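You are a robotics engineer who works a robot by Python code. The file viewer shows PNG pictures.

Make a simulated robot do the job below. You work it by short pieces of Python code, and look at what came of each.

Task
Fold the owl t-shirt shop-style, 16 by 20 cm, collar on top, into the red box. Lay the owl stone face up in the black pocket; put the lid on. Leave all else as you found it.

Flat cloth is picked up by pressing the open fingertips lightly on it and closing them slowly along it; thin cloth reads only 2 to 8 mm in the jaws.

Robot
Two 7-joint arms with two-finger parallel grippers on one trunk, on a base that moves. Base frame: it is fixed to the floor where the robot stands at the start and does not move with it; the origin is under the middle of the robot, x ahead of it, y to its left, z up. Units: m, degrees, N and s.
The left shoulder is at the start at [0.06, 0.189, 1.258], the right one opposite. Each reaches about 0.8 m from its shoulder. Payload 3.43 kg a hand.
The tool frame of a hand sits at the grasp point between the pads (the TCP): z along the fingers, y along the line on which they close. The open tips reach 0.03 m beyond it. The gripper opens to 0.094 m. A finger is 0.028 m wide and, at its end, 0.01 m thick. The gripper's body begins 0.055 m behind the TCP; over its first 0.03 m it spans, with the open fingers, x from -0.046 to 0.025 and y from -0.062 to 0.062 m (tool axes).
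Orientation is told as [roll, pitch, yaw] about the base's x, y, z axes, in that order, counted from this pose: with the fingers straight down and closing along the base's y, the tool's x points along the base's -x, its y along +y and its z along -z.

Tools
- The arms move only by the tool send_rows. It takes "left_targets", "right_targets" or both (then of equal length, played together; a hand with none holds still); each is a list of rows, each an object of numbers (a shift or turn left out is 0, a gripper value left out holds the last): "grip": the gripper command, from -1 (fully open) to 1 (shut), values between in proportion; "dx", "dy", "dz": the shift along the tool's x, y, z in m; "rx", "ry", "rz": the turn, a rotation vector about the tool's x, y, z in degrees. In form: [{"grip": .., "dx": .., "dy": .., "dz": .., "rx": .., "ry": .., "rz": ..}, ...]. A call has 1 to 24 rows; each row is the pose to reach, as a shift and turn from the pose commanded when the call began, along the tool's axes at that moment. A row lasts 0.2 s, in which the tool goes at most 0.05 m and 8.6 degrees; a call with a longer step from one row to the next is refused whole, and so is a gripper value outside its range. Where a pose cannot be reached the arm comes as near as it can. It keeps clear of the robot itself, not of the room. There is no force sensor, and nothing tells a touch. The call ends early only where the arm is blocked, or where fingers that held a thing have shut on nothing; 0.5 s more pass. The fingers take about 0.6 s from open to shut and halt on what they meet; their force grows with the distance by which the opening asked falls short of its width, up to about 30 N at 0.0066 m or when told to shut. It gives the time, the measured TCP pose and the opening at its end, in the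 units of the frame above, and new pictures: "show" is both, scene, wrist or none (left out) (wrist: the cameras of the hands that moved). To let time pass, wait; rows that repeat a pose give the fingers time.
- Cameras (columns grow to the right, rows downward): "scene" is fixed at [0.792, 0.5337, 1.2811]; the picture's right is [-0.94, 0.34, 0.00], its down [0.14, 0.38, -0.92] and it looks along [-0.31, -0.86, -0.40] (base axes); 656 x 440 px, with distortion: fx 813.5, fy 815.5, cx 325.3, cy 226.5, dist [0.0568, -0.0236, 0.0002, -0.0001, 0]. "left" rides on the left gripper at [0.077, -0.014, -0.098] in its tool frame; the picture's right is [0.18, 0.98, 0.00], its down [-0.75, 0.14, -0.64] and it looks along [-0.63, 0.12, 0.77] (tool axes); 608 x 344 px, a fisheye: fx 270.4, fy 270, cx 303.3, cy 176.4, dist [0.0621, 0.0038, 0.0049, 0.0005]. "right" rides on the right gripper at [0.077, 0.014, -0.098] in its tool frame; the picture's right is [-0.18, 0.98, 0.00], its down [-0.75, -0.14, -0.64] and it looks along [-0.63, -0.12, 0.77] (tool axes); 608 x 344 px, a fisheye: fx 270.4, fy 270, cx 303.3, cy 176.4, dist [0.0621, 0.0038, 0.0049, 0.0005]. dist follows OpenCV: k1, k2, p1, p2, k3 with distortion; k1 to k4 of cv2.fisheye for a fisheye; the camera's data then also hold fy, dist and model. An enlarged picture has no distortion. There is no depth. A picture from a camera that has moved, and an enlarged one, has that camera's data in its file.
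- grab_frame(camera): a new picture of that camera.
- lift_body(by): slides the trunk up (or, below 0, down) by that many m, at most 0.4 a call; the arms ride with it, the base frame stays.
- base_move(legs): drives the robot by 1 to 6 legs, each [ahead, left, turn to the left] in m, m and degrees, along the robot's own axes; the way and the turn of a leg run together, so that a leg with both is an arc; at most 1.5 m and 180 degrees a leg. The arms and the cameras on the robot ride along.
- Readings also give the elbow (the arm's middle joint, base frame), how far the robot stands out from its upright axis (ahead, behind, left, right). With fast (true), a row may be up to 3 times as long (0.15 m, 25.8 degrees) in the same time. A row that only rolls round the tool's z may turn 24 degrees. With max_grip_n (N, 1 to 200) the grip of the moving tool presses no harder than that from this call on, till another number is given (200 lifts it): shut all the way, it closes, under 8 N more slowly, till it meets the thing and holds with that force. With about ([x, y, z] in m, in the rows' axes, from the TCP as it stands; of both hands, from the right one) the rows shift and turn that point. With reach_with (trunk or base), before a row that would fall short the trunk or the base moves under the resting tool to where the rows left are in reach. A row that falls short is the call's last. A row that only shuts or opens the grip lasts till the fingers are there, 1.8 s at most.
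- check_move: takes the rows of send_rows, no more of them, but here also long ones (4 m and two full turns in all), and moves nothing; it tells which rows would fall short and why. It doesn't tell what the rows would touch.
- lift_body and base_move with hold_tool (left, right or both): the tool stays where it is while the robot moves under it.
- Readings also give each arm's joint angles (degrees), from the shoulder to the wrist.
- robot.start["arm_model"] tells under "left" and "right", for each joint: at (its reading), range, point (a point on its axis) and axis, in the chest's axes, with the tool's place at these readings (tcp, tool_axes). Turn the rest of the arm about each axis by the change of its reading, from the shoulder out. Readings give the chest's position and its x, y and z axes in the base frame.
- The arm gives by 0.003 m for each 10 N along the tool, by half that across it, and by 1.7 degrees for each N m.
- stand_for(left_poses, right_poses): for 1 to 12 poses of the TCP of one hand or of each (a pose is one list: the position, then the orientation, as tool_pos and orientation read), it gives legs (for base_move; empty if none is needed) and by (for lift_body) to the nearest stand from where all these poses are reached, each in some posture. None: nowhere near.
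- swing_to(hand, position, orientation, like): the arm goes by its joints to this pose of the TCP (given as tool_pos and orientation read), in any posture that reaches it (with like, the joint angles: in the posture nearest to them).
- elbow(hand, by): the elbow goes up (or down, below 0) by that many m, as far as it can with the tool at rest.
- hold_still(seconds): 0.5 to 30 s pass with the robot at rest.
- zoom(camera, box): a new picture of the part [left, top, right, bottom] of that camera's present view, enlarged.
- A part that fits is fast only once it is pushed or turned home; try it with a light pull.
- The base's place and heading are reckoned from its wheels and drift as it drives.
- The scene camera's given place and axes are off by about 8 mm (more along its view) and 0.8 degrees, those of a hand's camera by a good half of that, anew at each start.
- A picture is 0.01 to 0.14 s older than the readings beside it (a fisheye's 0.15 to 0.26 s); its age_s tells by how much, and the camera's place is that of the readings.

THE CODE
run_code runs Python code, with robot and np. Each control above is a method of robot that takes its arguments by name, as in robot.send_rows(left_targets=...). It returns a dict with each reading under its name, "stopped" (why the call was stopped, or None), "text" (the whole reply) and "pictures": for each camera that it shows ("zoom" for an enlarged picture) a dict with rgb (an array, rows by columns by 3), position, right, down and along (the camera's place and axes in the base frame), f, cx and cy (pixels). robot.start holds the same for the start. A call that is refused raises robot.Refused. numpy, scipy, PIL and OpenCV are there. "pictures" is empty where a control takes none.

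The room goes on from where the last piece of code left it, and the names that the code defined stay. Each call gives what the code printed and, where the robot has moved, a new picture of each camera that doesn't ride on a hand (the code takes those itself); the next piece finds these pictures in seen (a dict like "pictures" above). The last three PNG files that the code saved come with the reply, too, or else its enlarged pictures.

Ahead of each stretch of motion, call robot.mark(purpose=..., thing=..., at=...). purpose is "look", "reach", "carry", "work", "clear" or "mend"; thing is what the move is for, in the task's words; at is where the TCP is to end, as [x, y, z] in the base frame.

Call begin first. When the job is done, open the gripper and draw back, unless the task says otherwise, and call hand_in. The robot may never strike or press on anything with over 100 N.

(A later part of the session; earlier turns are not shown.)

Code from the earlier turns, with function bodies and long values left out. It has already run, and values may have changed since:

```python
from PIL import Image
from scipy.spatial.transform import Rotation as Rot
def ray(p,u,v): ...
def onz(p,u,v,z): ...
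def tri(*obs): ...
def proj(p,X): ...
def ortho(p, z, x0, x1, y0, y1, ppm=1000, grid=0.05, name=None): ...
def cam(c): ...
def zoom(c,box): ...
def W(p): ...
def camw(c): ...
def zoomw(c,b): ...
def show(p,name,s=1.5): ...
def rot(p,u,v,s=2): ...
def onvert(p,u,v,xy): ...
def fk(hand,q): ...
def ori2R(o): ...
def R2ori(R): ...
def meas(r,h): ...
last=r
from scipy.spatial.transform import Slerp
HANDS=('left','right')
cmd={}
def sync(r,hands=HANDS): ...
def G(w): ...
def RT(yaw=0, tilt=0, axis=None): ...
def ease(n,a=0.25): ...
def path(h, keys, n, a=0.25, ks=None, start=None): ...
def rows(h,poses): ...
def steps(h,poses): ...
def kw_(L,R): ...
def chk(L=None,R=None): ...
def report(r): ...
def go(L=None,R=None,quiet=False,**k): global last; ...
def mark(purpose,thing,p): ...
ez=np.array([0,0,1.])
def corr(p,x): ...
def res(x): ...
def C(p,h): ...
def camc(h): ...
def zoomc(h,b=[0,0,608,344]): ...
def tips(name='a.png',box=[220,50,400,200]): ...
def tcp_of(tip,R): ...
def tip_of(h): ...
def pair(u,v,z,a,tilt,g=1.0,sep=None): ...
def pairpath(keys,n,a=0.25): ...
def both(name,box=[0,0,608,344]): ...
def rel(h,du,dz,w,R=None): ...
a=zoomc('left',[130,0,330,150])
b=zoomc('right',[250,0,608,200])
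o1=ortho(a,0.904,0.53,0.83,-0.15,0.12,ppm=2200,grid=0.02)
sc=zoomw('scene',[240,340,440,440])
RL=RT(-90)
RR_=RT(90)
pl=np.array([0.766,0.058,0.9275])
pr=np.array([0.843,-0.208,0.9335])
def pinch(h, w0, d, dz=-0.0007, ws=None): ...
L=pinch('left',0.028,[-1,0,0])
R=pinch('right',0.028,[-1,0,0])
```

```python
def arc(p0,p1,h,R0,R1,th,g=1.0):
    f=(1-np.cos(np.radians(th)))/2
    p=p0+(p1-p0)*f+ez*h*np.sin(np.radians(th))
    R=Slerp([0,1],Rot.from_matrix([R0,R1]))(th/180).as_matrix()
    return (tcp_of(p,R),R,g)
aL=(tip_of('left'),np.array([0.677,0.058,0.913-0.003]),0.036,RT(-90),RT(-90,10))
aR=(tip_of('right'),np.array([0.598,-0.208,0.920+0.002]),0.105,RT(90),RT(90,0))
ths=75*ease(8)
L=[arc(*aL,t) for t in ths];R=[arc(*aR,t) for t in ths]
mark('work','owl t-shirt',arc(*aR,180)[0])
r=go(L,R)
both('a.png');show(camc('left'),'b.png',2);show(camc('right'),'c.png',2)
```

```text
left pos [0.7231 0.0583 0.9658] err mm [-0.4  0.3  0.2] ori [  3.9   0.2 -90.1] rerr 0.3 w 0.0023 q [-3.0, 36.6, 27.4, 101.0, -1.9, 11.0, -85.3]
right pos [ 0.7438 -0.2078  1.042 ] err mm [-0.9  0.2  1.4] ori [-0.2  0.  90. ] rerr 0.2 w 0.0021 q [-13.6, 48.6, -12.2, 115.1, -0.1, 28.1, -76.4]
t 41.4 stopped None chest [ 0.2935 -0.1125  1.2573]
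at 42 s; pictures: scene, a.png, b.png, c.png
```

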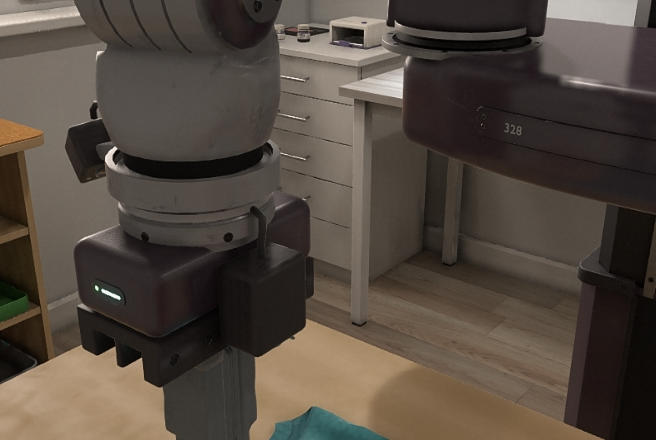

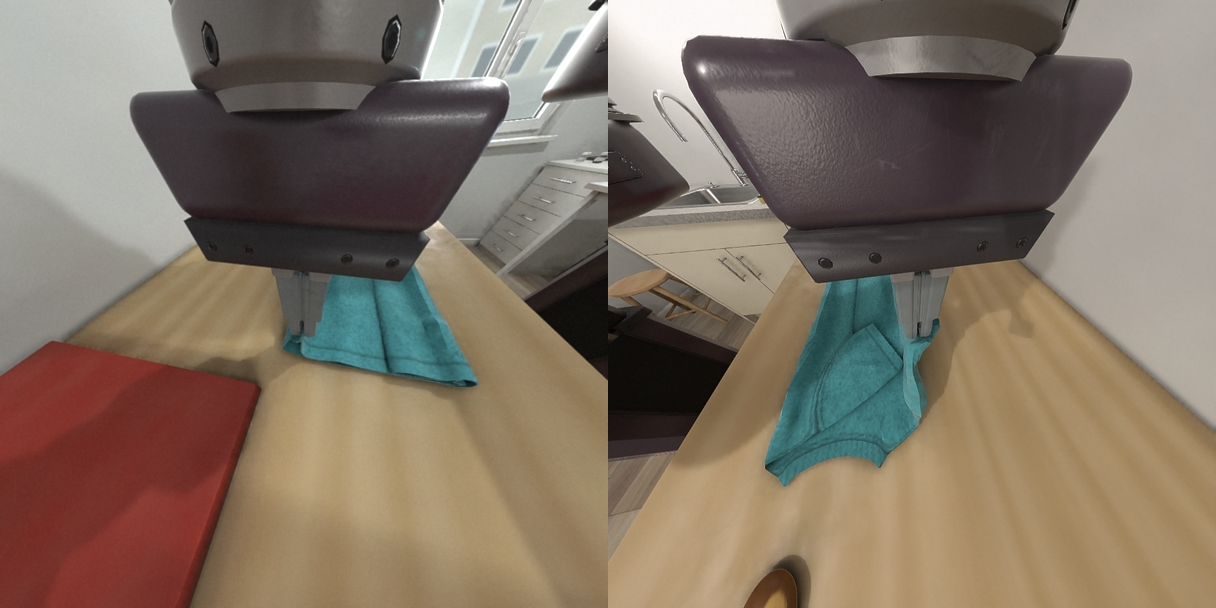

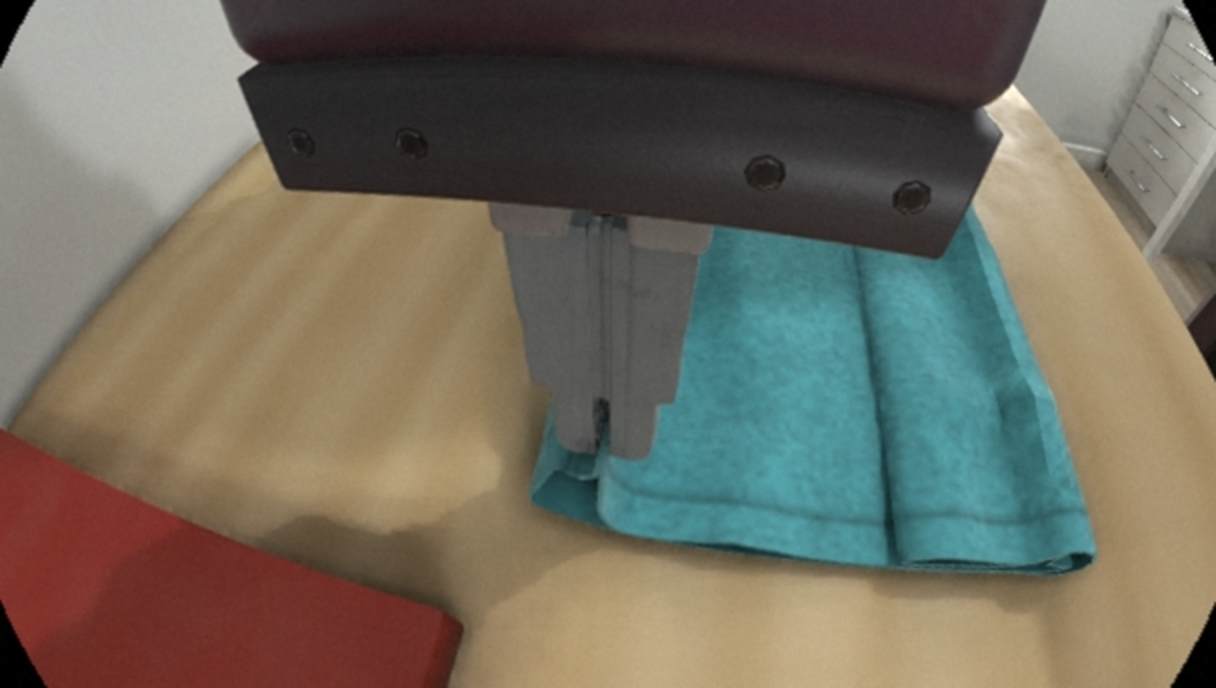

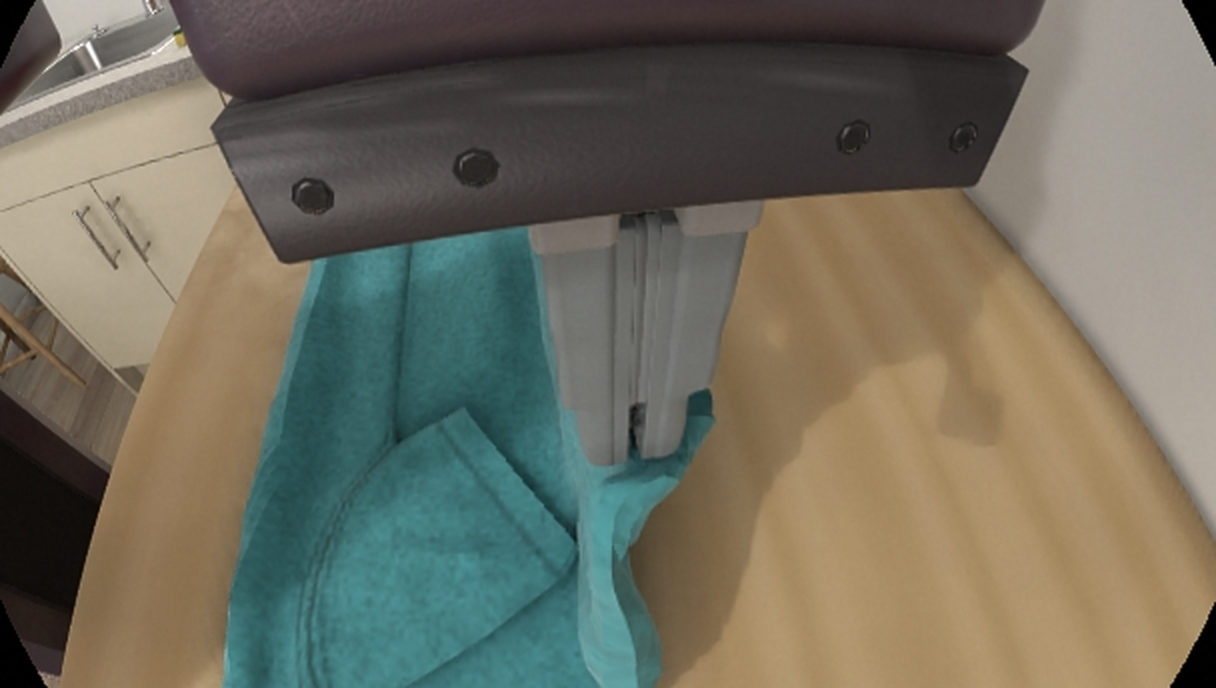

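```python
ths=75+(172-75)*ease(10)
L=[arc(*aL,t) for t in ths];R=[arc(*aR,t) for t in ths]
chk(L,R)
r=go(L,R)
zl4,zr4=both('a.png');L4=camc('left');R4=camc('right')
a=ortho(zoomc('left',[130,0,430,200]),0.906,0.53,0.80,-0.15,0.12,ppm=2200,grid=0.02)
b=ortho(zoomc('right',[100,0,400,220]),0.906,0.53,0.80,-0.34,-0.07,ppm=2200,grid=0.02)
Image.fromarray(np.hstack([a,b])).save('b.png')
_=tips('c.png',[220,30,420,220])
```

```text
steps [(np.float64(0.0082), np.float64(0.66)), (np.float64(0.0239), np.float64(0.0))]
every row is in reach
left pos [0.6726 0.058  0.9428] err mm [-0.2  0.   0.2] ori [  9.5  -0.2 -90. ] rerr 0.2 w 0.0023 q [-3.5, 14.8, 63.6, 91.1, -22.6, 1.1, -63.9]
right pos [ 0.5983 -0.2078  0.9653] err mm [-0.8  0.2  0.8] ori [ 0.   0.  90.1] rerr 0.1 w 0.0021 q [-20.9, 47.2, 0.3, 138.7, -0.1, -6.3, -69.1]
t 44.0 stopped None chest [ 0.2928 -0.1125  1.2538]
at 44 s; pictures: scene, a.png, b.png, c.png
```

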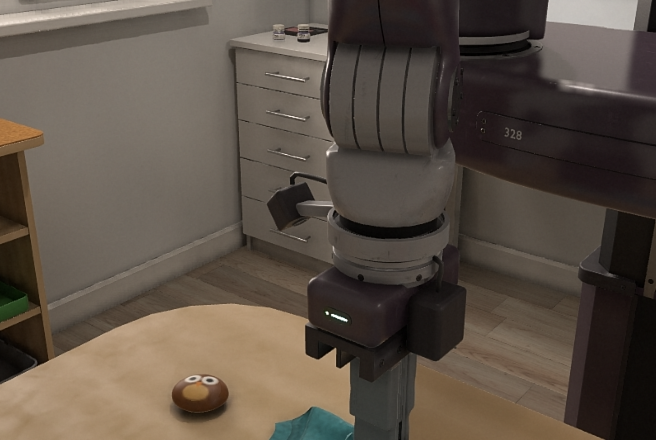

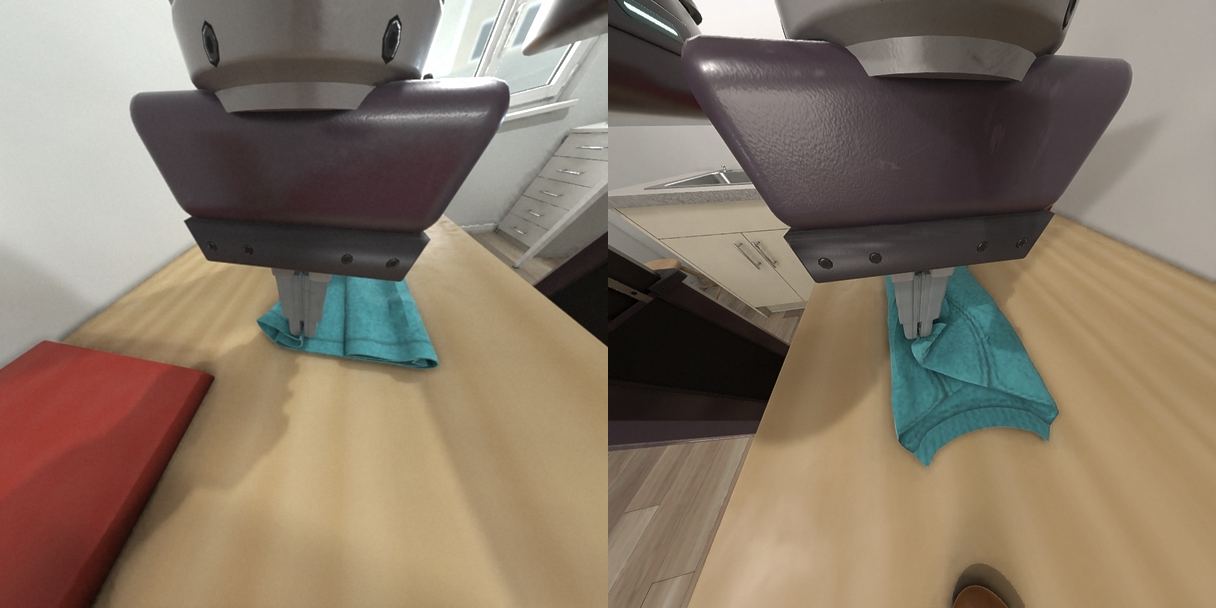

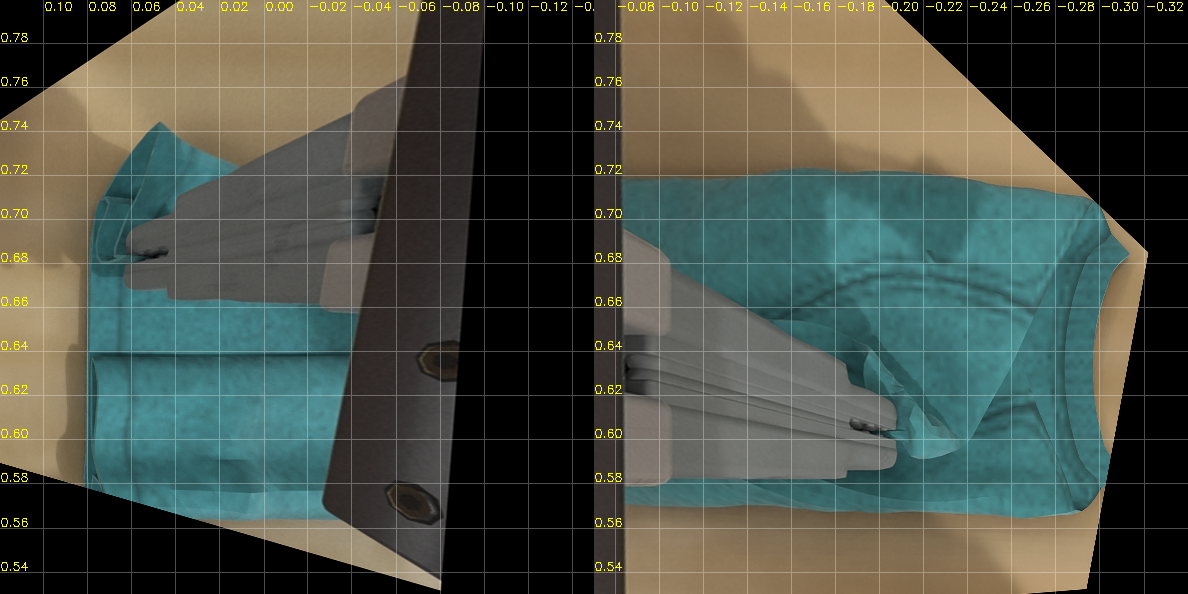

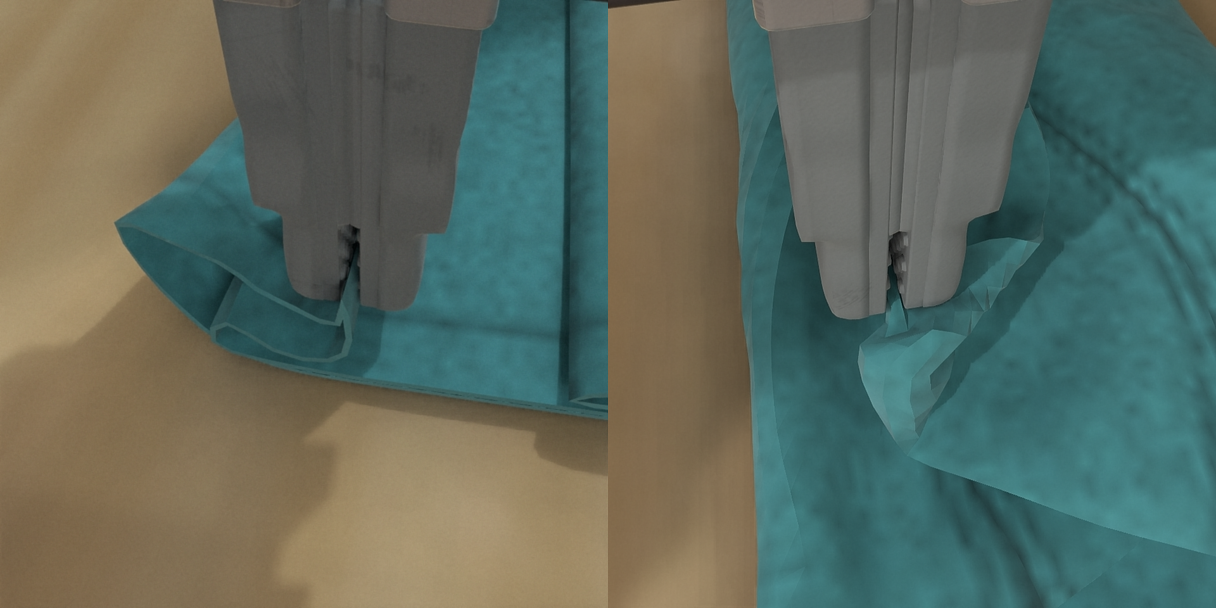

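```python
RLe=RT(-90,8)
L=path('left',[(tcp_of([0.657,0.058,0.911],RLe),RLe,1.0)],4)
R=path('right',[(tcp_of([0.608,-0.208,0.922],RR_),RR_,1.0)],4)
r=go(L,R,quiet=True)
_=tips('c.png',[220,30,420,220])
mark('clear','owl t-shirt',cmd['left']['p']+[-0.012,0,0.06])
LR=[[rel(h,-0.004,0.0,0.018),rel(h,-0.010,0.003,0.03),rel(h,-0.014,0.012,0.03),rel(h,-0.014,0.03,0.03),rel(h,-0.010,0.06,0.03)] for h in HANDS]
r=go(*LR)
zl5,zr5=both('a.png')
a=ortho(zoomc('left',[130,0,450,200]),0.908,0.53,0.78,-0.15,0.12,ppm=2200,grid=0.02)
b=ortho(zoomc('right',[100,0,400,220]),0.908,0.53,0.78,-0.34,-0.07,ppm=2200,grid=0.02)
Image.fromarray(np.hstack([a,b])).save('b.png')
```

```text
left pos [0.6415 0.0577 0.9994] err mm [-1.6 -0.3  0.7] ori [  8.1   0.1 -90. ] rerr 0.1 w 0.0304 q [-4.2, 9.9, 47.4, 112.6, -18.3, 2.1, -67.7]
right pos [ 0.5968 -0.2084  1.0109] err mm [-1.2 -0.4  0.9] ori [ 0.   0.  90.1] rerr 0.1 w 0.0302 q [-20.8, 36.6, -0.5, 141.6, -0.2, 2.2, -69.1]
t 47.4 stopped None chest [ 0.2922 -0.1126  1.25  ]
at 48 s; pictures: scene, c.png, a.png, b.png
```

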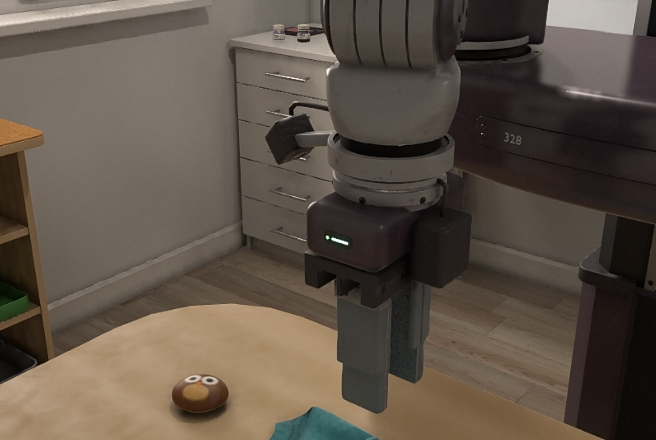

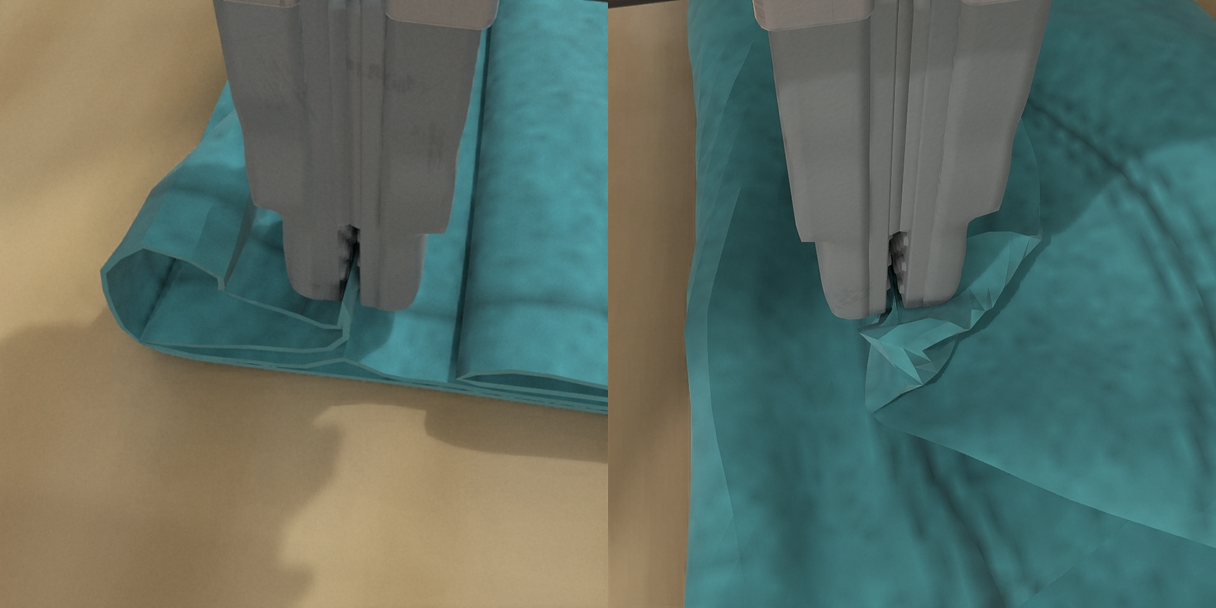

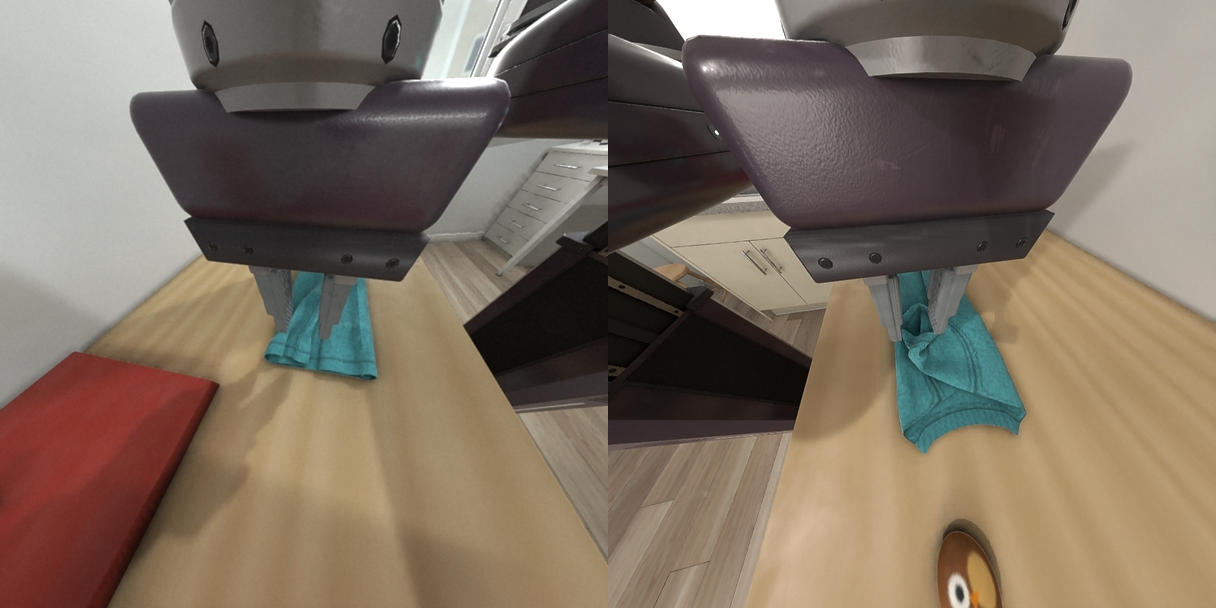

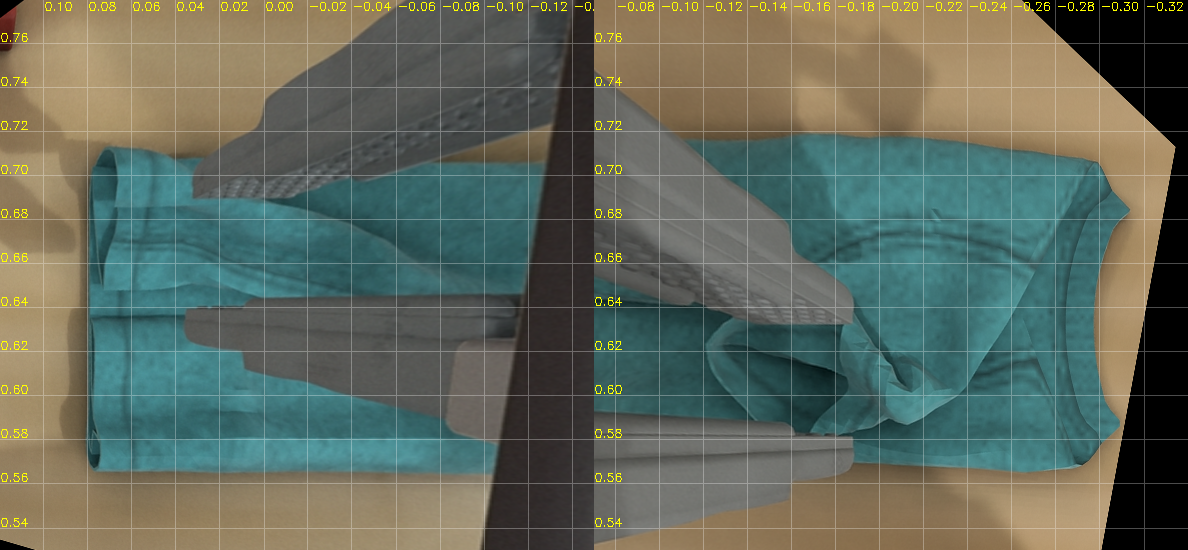

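```python
a=zoomc('right',[210,30,390,230]);show(a,'a.png')
b=zoomc('left',[180,30,380,230]);show(b,'b.png')
c=zoomw('scene',[250,340,450,440]);Image.fromarray(c['rgb']).save('c.png')
```

```text
at 48 s; pictures: a.png, b.png, c.png
```

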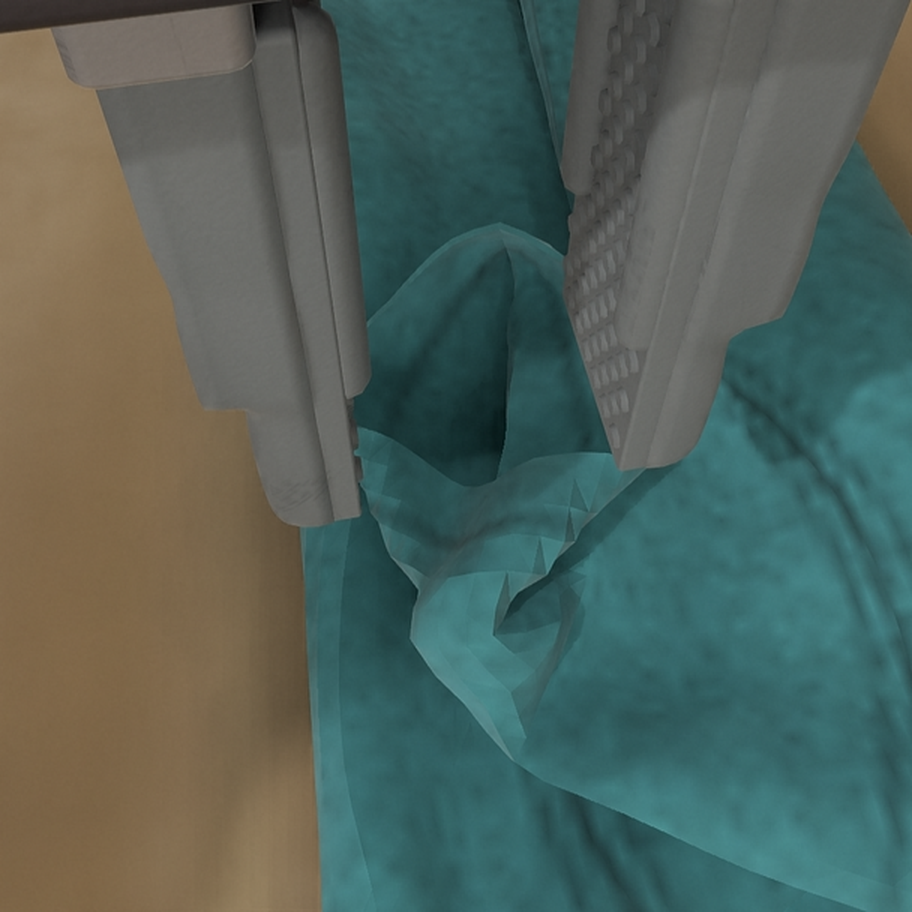

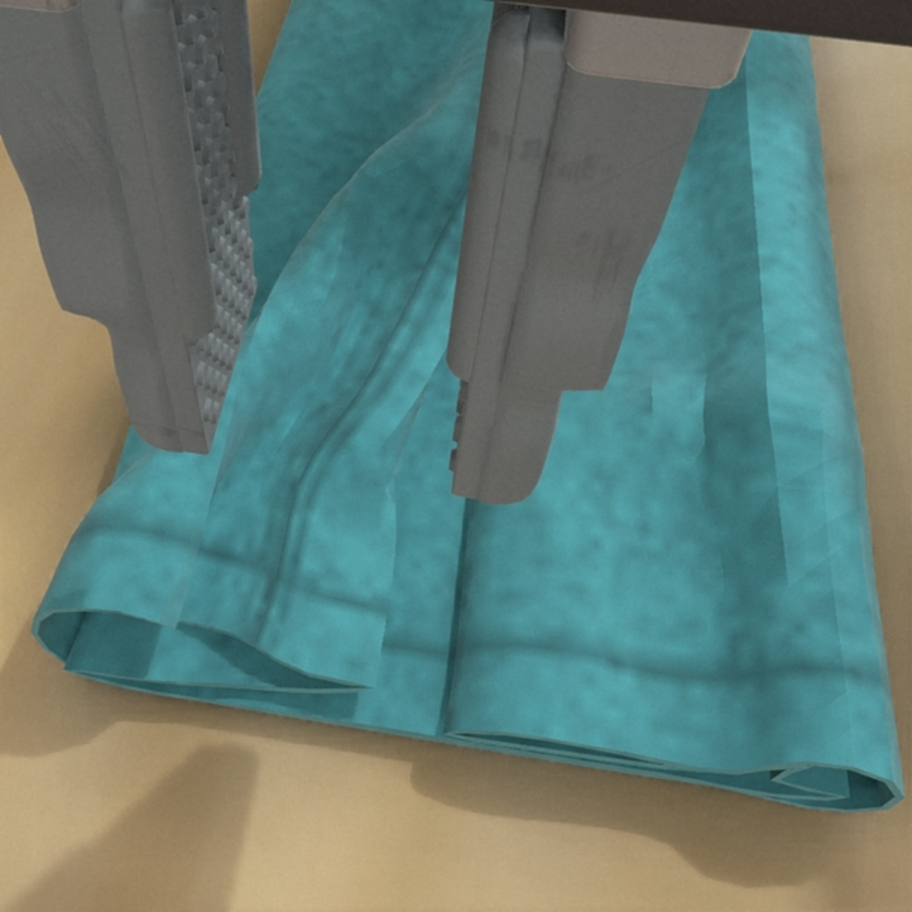

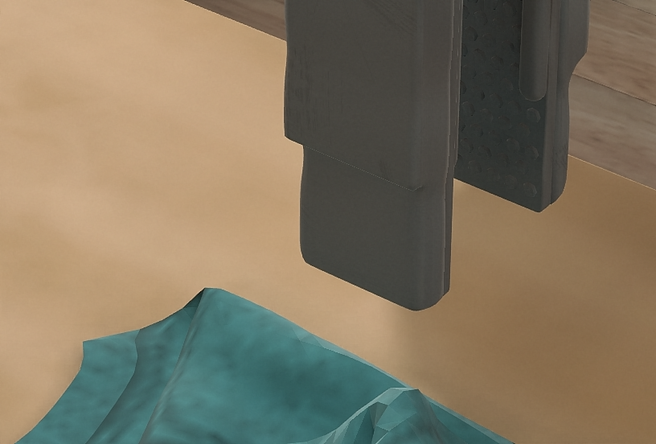

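```python
def proj_rot(p,X,s=1.5):
    h,w=p['rgb'].shape[:2];uv=proj(p,X);return np.stack([(w-1-uv[:,0]+.5)*s-.5,(h-1-uv[:,1]+.5)*s-.5],1)
pR,RRm=meas(last,'right')
corners=[pR+RRm@np.array([x,y,0.03]) for x in(-.014,.014) for y in (-.015,.015)]
print(np.array(corners));print('scene',proj(c,corners));print('hand',proj_rot(a,corners))
for q in [(500,228),(490,485),(358,427),(610,453),(512,758),(412,635)]:
    pts=[onz(*rot(a,*q,1.5),z) for z in (0.915,0.925,0.935,0.945)]
    print(q,np.array(pts)[:,:2].round(3).tolist(),proj(c,pts).round(0).tolist())
for q in [(33,630),(178,625),(260,645),(378,686),(445,733),(903,797),(65,668)]:
    print(q,[onz(*rot(b,*q,1.5),z)[:2].round(4).tolist() for z in (0.904,0.91,0.916,0.922)])
```

```text
[[ 0.6118 -0.1944  0.9809]
 [ 0.5818 -0.1944  0.9809]
 [ 0.6119 -0.2224  0.9809]
 [ 0.5819 -0.2224  0.9809]]
scene [[423.5138 297.646 ]
 [510.9697 222.9185]
 [301.848  243.2132]
 [391.7059 172.9119]]
hand [[553.0226 295.9619]
 [341.2856 328.3646]
 [608.3453 474.1101]
 [370.7026 515.239 ]]
(500, 228) [[0.622, -0.128], [0.619, -0.136], [0.617, -0.144], [0.615, -0.152]] [[691.0, 767.0], [661.0, 697.0], [631.0, 627.0], [602.0, 557.0]]
(490, 485) [[0.606, -0.189], [0.605, -0.194], [0.603, -0.199], [0.602, -0.204]] [[453.0, 572.0], [437.0, 517.0], [422.0, 463.0], [407.0, 408.0]]
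(358, 427) [[0.583, -0.172], [0.583, -0.178], [0.583, -0.184], [0.583, -0.19]] [[588.0, 545.0], [566.0, 492.0], [544.0, 439.0], [522.0, 386.0]]
(610, 453) [[0.63, -0.187], [0.628, -0.192], [0.625, -0.197], [0.622, -0.202]] [[392.0, 649.0], [379.0, 588.0], [367.0, 527.0], [355.0, 467.0]]
(512, 758) [[0.6, -0.237], [0.599, -0.239], [0.597, -0.242], [0.596, -0.244]] [[279.0, 456.0], [273.0, 410.0], [267.0, 363.0], [261.0, 316.0]]
(412, 635) [[0.587, -0.214], [0.587, -0.218], [0.586, -0.221], [0.586, -0.225]] [[402.0, 468.0], [390.0, 421.0], [378.0, 374.0], [366.0, 326.0]]
(33, 630) [[0.7149, 0.0706], [0.7118, 0.0725], [0.7087, 0.0744], [0.7056, 0.0764]]
(178, 625) [[0.6871, 0.0658], [0.6849, 0.0679], [0.6827, 0.07], [0.6805, 0.072]]
(260, 645) [[0.6708, 0.0672], [0.6691, 0.0693], [0.6674, 0.0713], [0.6657, 0.0734]]
(378, 686) [[0.6483, 0.0713], [0.6473, 0.0732], [0.6463, 0.0751], [0.6453, 0.077]]
(445, 733) [[0.6357, 0.0773], [0.6351, 0.079], [0.6345, 0.0807], [0.6339, 0.0824]]
(903, 797) [[0.5648, 0.076], [0.5664, 0.0778], [0.568, 0.0795], [0.5696, 0.0813]]
(65, 668) [[0.706, 0.0764], [0.7032, 0.0782], [0.7004, 0.0799], [0.6976, 0.0817]]
at 48 s; pictures: none, as the robot has not moved
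```

```python
pl=np.array([0.668,0.059,0.931]);pr=np.array([0.606,-0.185,0.948])
mark('mend','owl t-shirt',pl)
L=path('left',[(pl+ez*0.03,RL,G(0.036)),(pl,RL,G(0.036))],7,a=0.4);R=path('right',[(pr+ez*0.035,RR_,G(0.06)),(pr,RR_,G(0.06))],7,a=0.4)
r=go(L,R)
_=tips('a.png',[200,30,420,220])
```

```text
left pos [0.6664 0.0589 0.9329] err mm [-1.6 -0.1  1.9] ori [  0.3  -0.1 -90.1] rerr 0.3 w 0.0343 q [-3.1, 45.3, 15.7, 116.8, 3.7, 1.7, -90.7]
right pos [ 0.6051 -0.1851  0.9489] err mm [-0.9 -0.1  0.9] ori [ 0.3  0.  90. ] rerr 0.3 w 0.0601 q [-24.7, 43.4, 12.1, 127.7, -0.9, -3.0, -64.3]
t 49.4 stopped None chest [ 0.2925 -0.1127  1.2498]
at 49 s; pictures: scene, a.png
```

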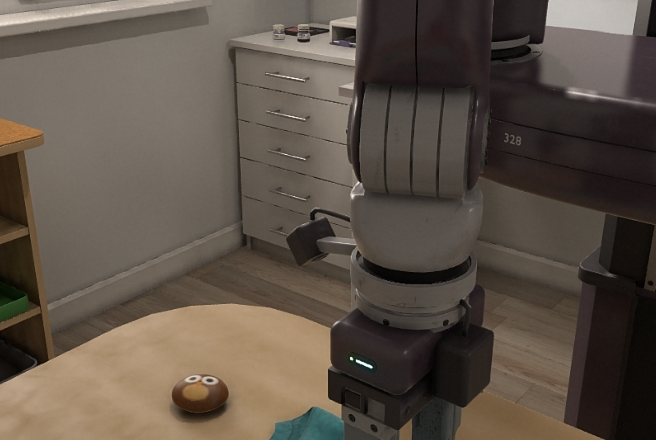

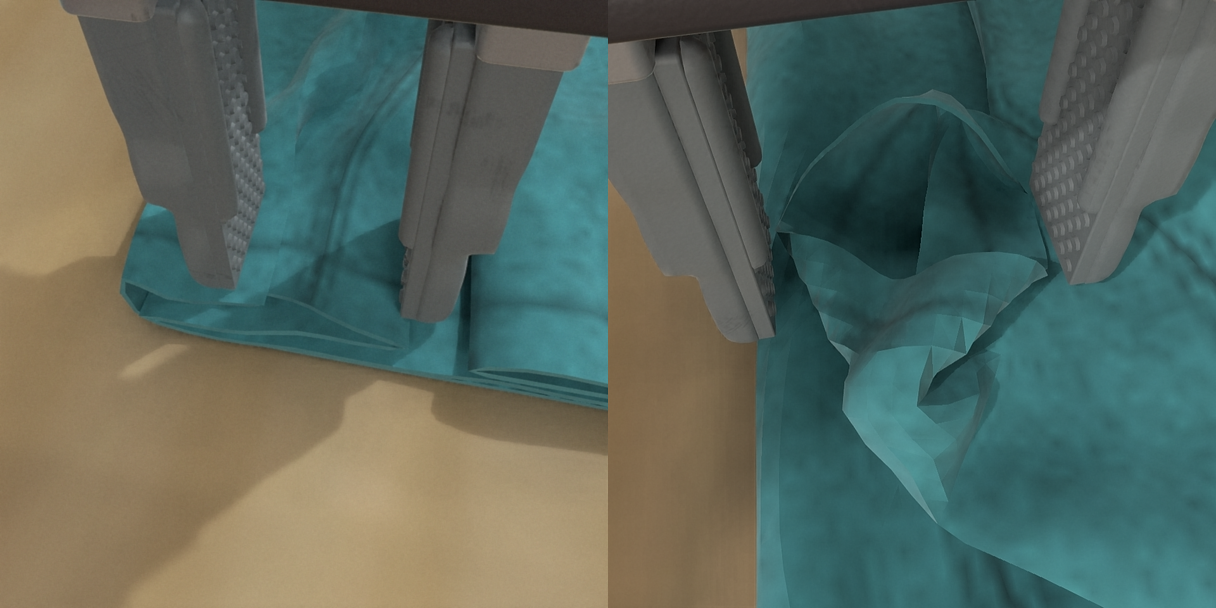

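```python
zr_=_[1]
for q0,q1 in [((500,228),(324,92)),((490,485),(302,277)),((358,427),(170,232)),((512,758),(328,521)),((412,635),(236,410)),((497,632),(310,404))]:
    print(tri(rot(a,*q0,1.5),rot(zr_,*q1,1)))
```

```text
(array([ 0.6273, -0.1082,  0.8901]), [0.0003, 0.0003])
(array([ 0.6011, -0.2036,  0.9437]), [0.0011, 0.0011])
(array([ 0.5811, -0.2029,  0.9651]), [0.002, 0.002])
(array([ 0.5982, -0.2388,  0.9238]), [0.0005, 0.0005])
(array([ 0.5857, -0.2264,  0.9488]), [0.0, 0.0])
(array([ 0.5945, -0.2362,  0.9738]), [0.0006, 0.0006])
at 49 s; pictures: none, as the robot has not moved
```

```python
pr=pr-ez*0.002
L=[(pl,RL,G(w)) for w in (0.03,0.022,0.013,0.0)];R=[(pr,RR_,G(w)) for w in (0.045,0.03,0.015,0.0)]
r=go(L,R)
_=tips('a.png',[200,30,420,220])
```

```text
left pos [0.6669 0.0588 0.9332] err mm [-1.1 -0.2  2.2] ori [  0.2  -0.1 -90.2] rerr 0.3 w 0.0039 q [-3.1, 45.5, 15.4, 116.9, 3.1, 1.9, -90.2]
right pos [ 0.6048 -0.1851  0.9473] err mm [-1.2 -0.1  1.3] ori [ 0.  0. 90.] rerr 0.0 w 0.0052 q [-24.8, 43.5, 12.5, 127.6, 0.5, -3.7, -65.8]
t 56.3 stopped None chest [ 0.2927 -0.1128  1.2497]
at 56 s; pictures: scene, a.png
```

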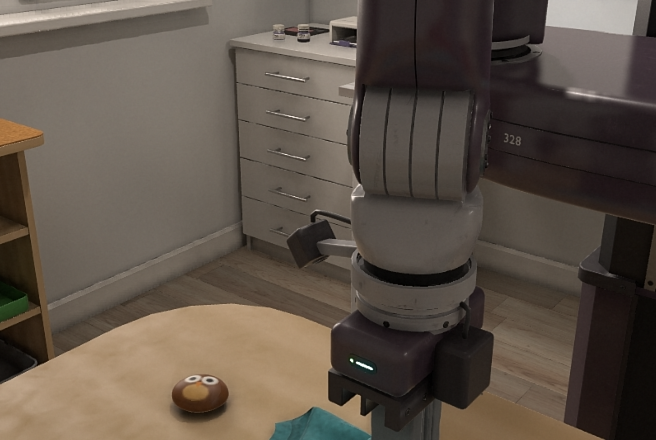

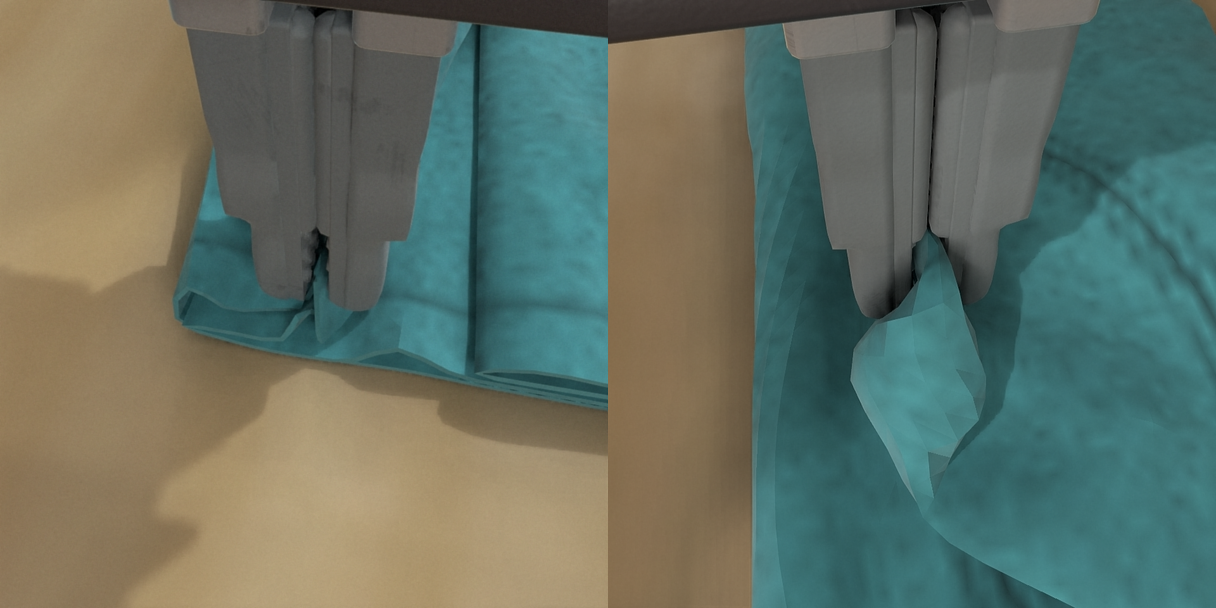

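```python
def K(tip,R,g=1.0): return (tcp_of(tip,R),R,g)
L=path('left',[K([0.685,0.059,0.93],RL),K([0.724,0.059,0.946],RL)],9)
R=path('right',[K([0.64,-0.192,0.985],RT(85)),K([0.718,-0.204,1.018],RT(78))],9)
mark('mend','owl t-shirt',R[-1][0])
r=go(L,R)
both('a.png');show(camc('left'),'b.png',2);show(camc('right'),'c.png',2)
```

```text
left pos [0.7226 0.0588 0.975 ] err mm [-1.4 -0.2  1. ] ori [ -0.   -0.3 -90.2] rerr 0.4 w 0.0031 q [-2.5, 44.1, 9.5, 109.8, 1.0, 16.5, -88.5]
right pos [ 0.7168 -0.2041  1.0473] err mm [-1.2 -0.1  1.3] ori [-0.3 -0.1 78.1] rerr 0.3 w 0.0049 q [-15.0, 37.5, 0.8, 114.9, -0.2, 26.5, -62.9]
t 58.6 stopped None chest [ 0.2935 -0.1124  1.2497]
at 59 s; pictures: scene, a.png, b.png, c.png
```

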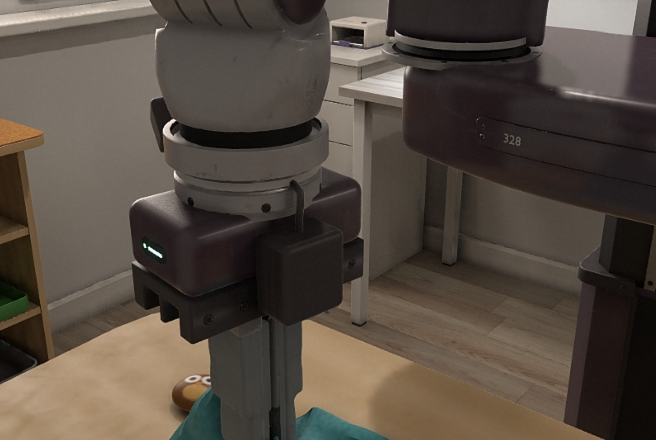

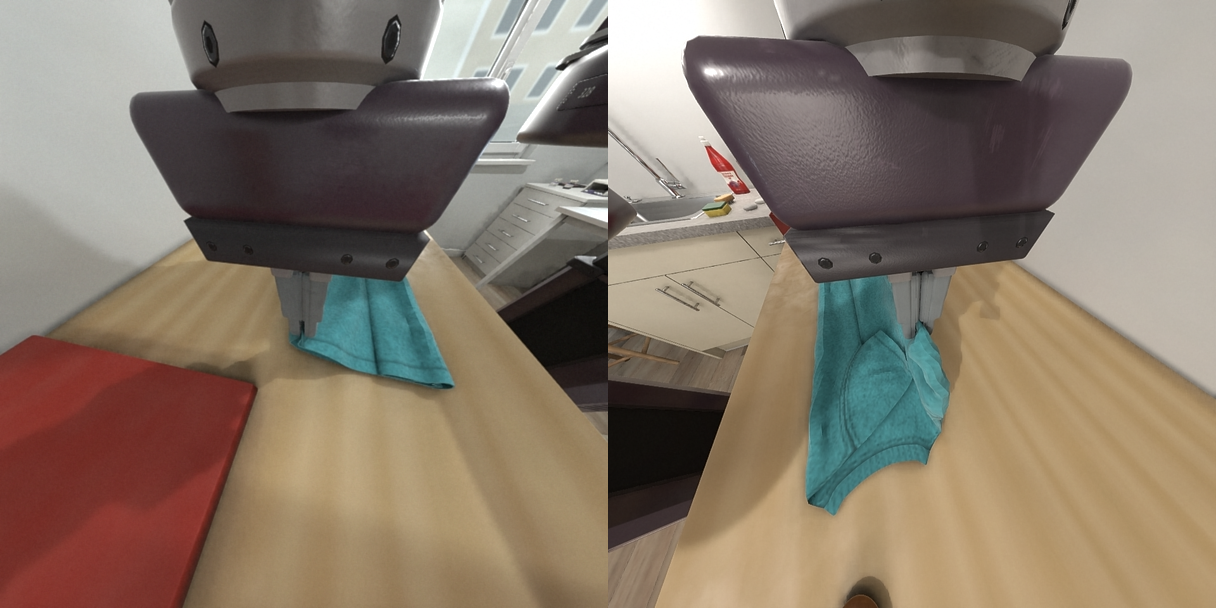

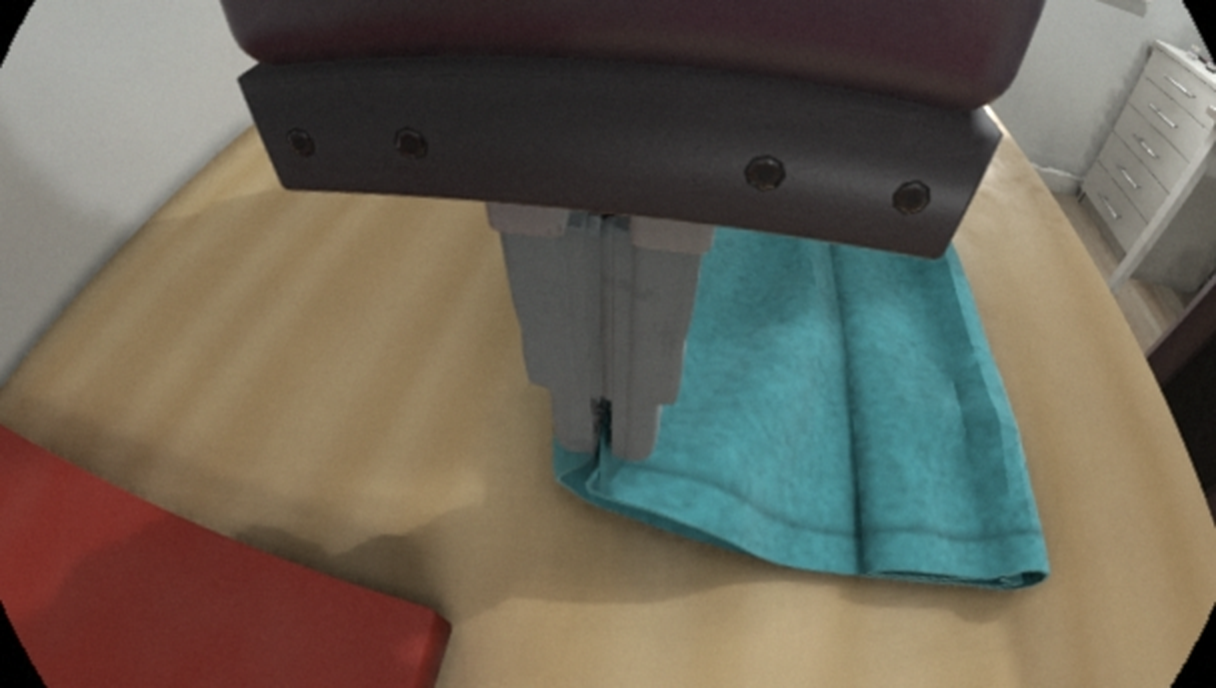

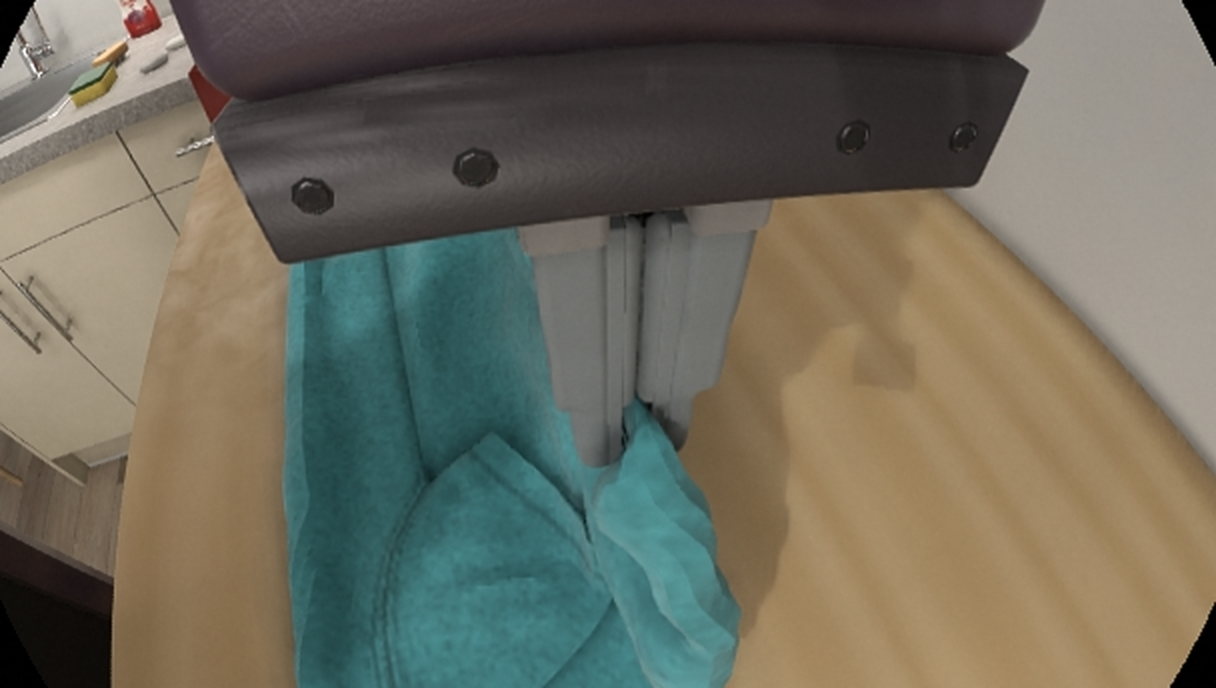

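```python
a=zoomc('left',[200,30,360,190]);show(a,'a.png')
b=zoomc('right',[180,0,400,160]);show(b,'b.png')
a2=ortho(zoomc('left',[60,0,450,200]),0.906,0.53,0.80,-0.15,0.12,ppm=2200,grid=0.02)
b2=ortho(zoomc('right',[150,0,520,220]),0.906,0.53,0.80,-0.34,-0.07,ppm=2200,grid=0.02)
Image.fromarray(np.hstack([a2,b2])).save('c.png')
```

```text
at 59 s; pictures: a.png, b.png, c.png
```

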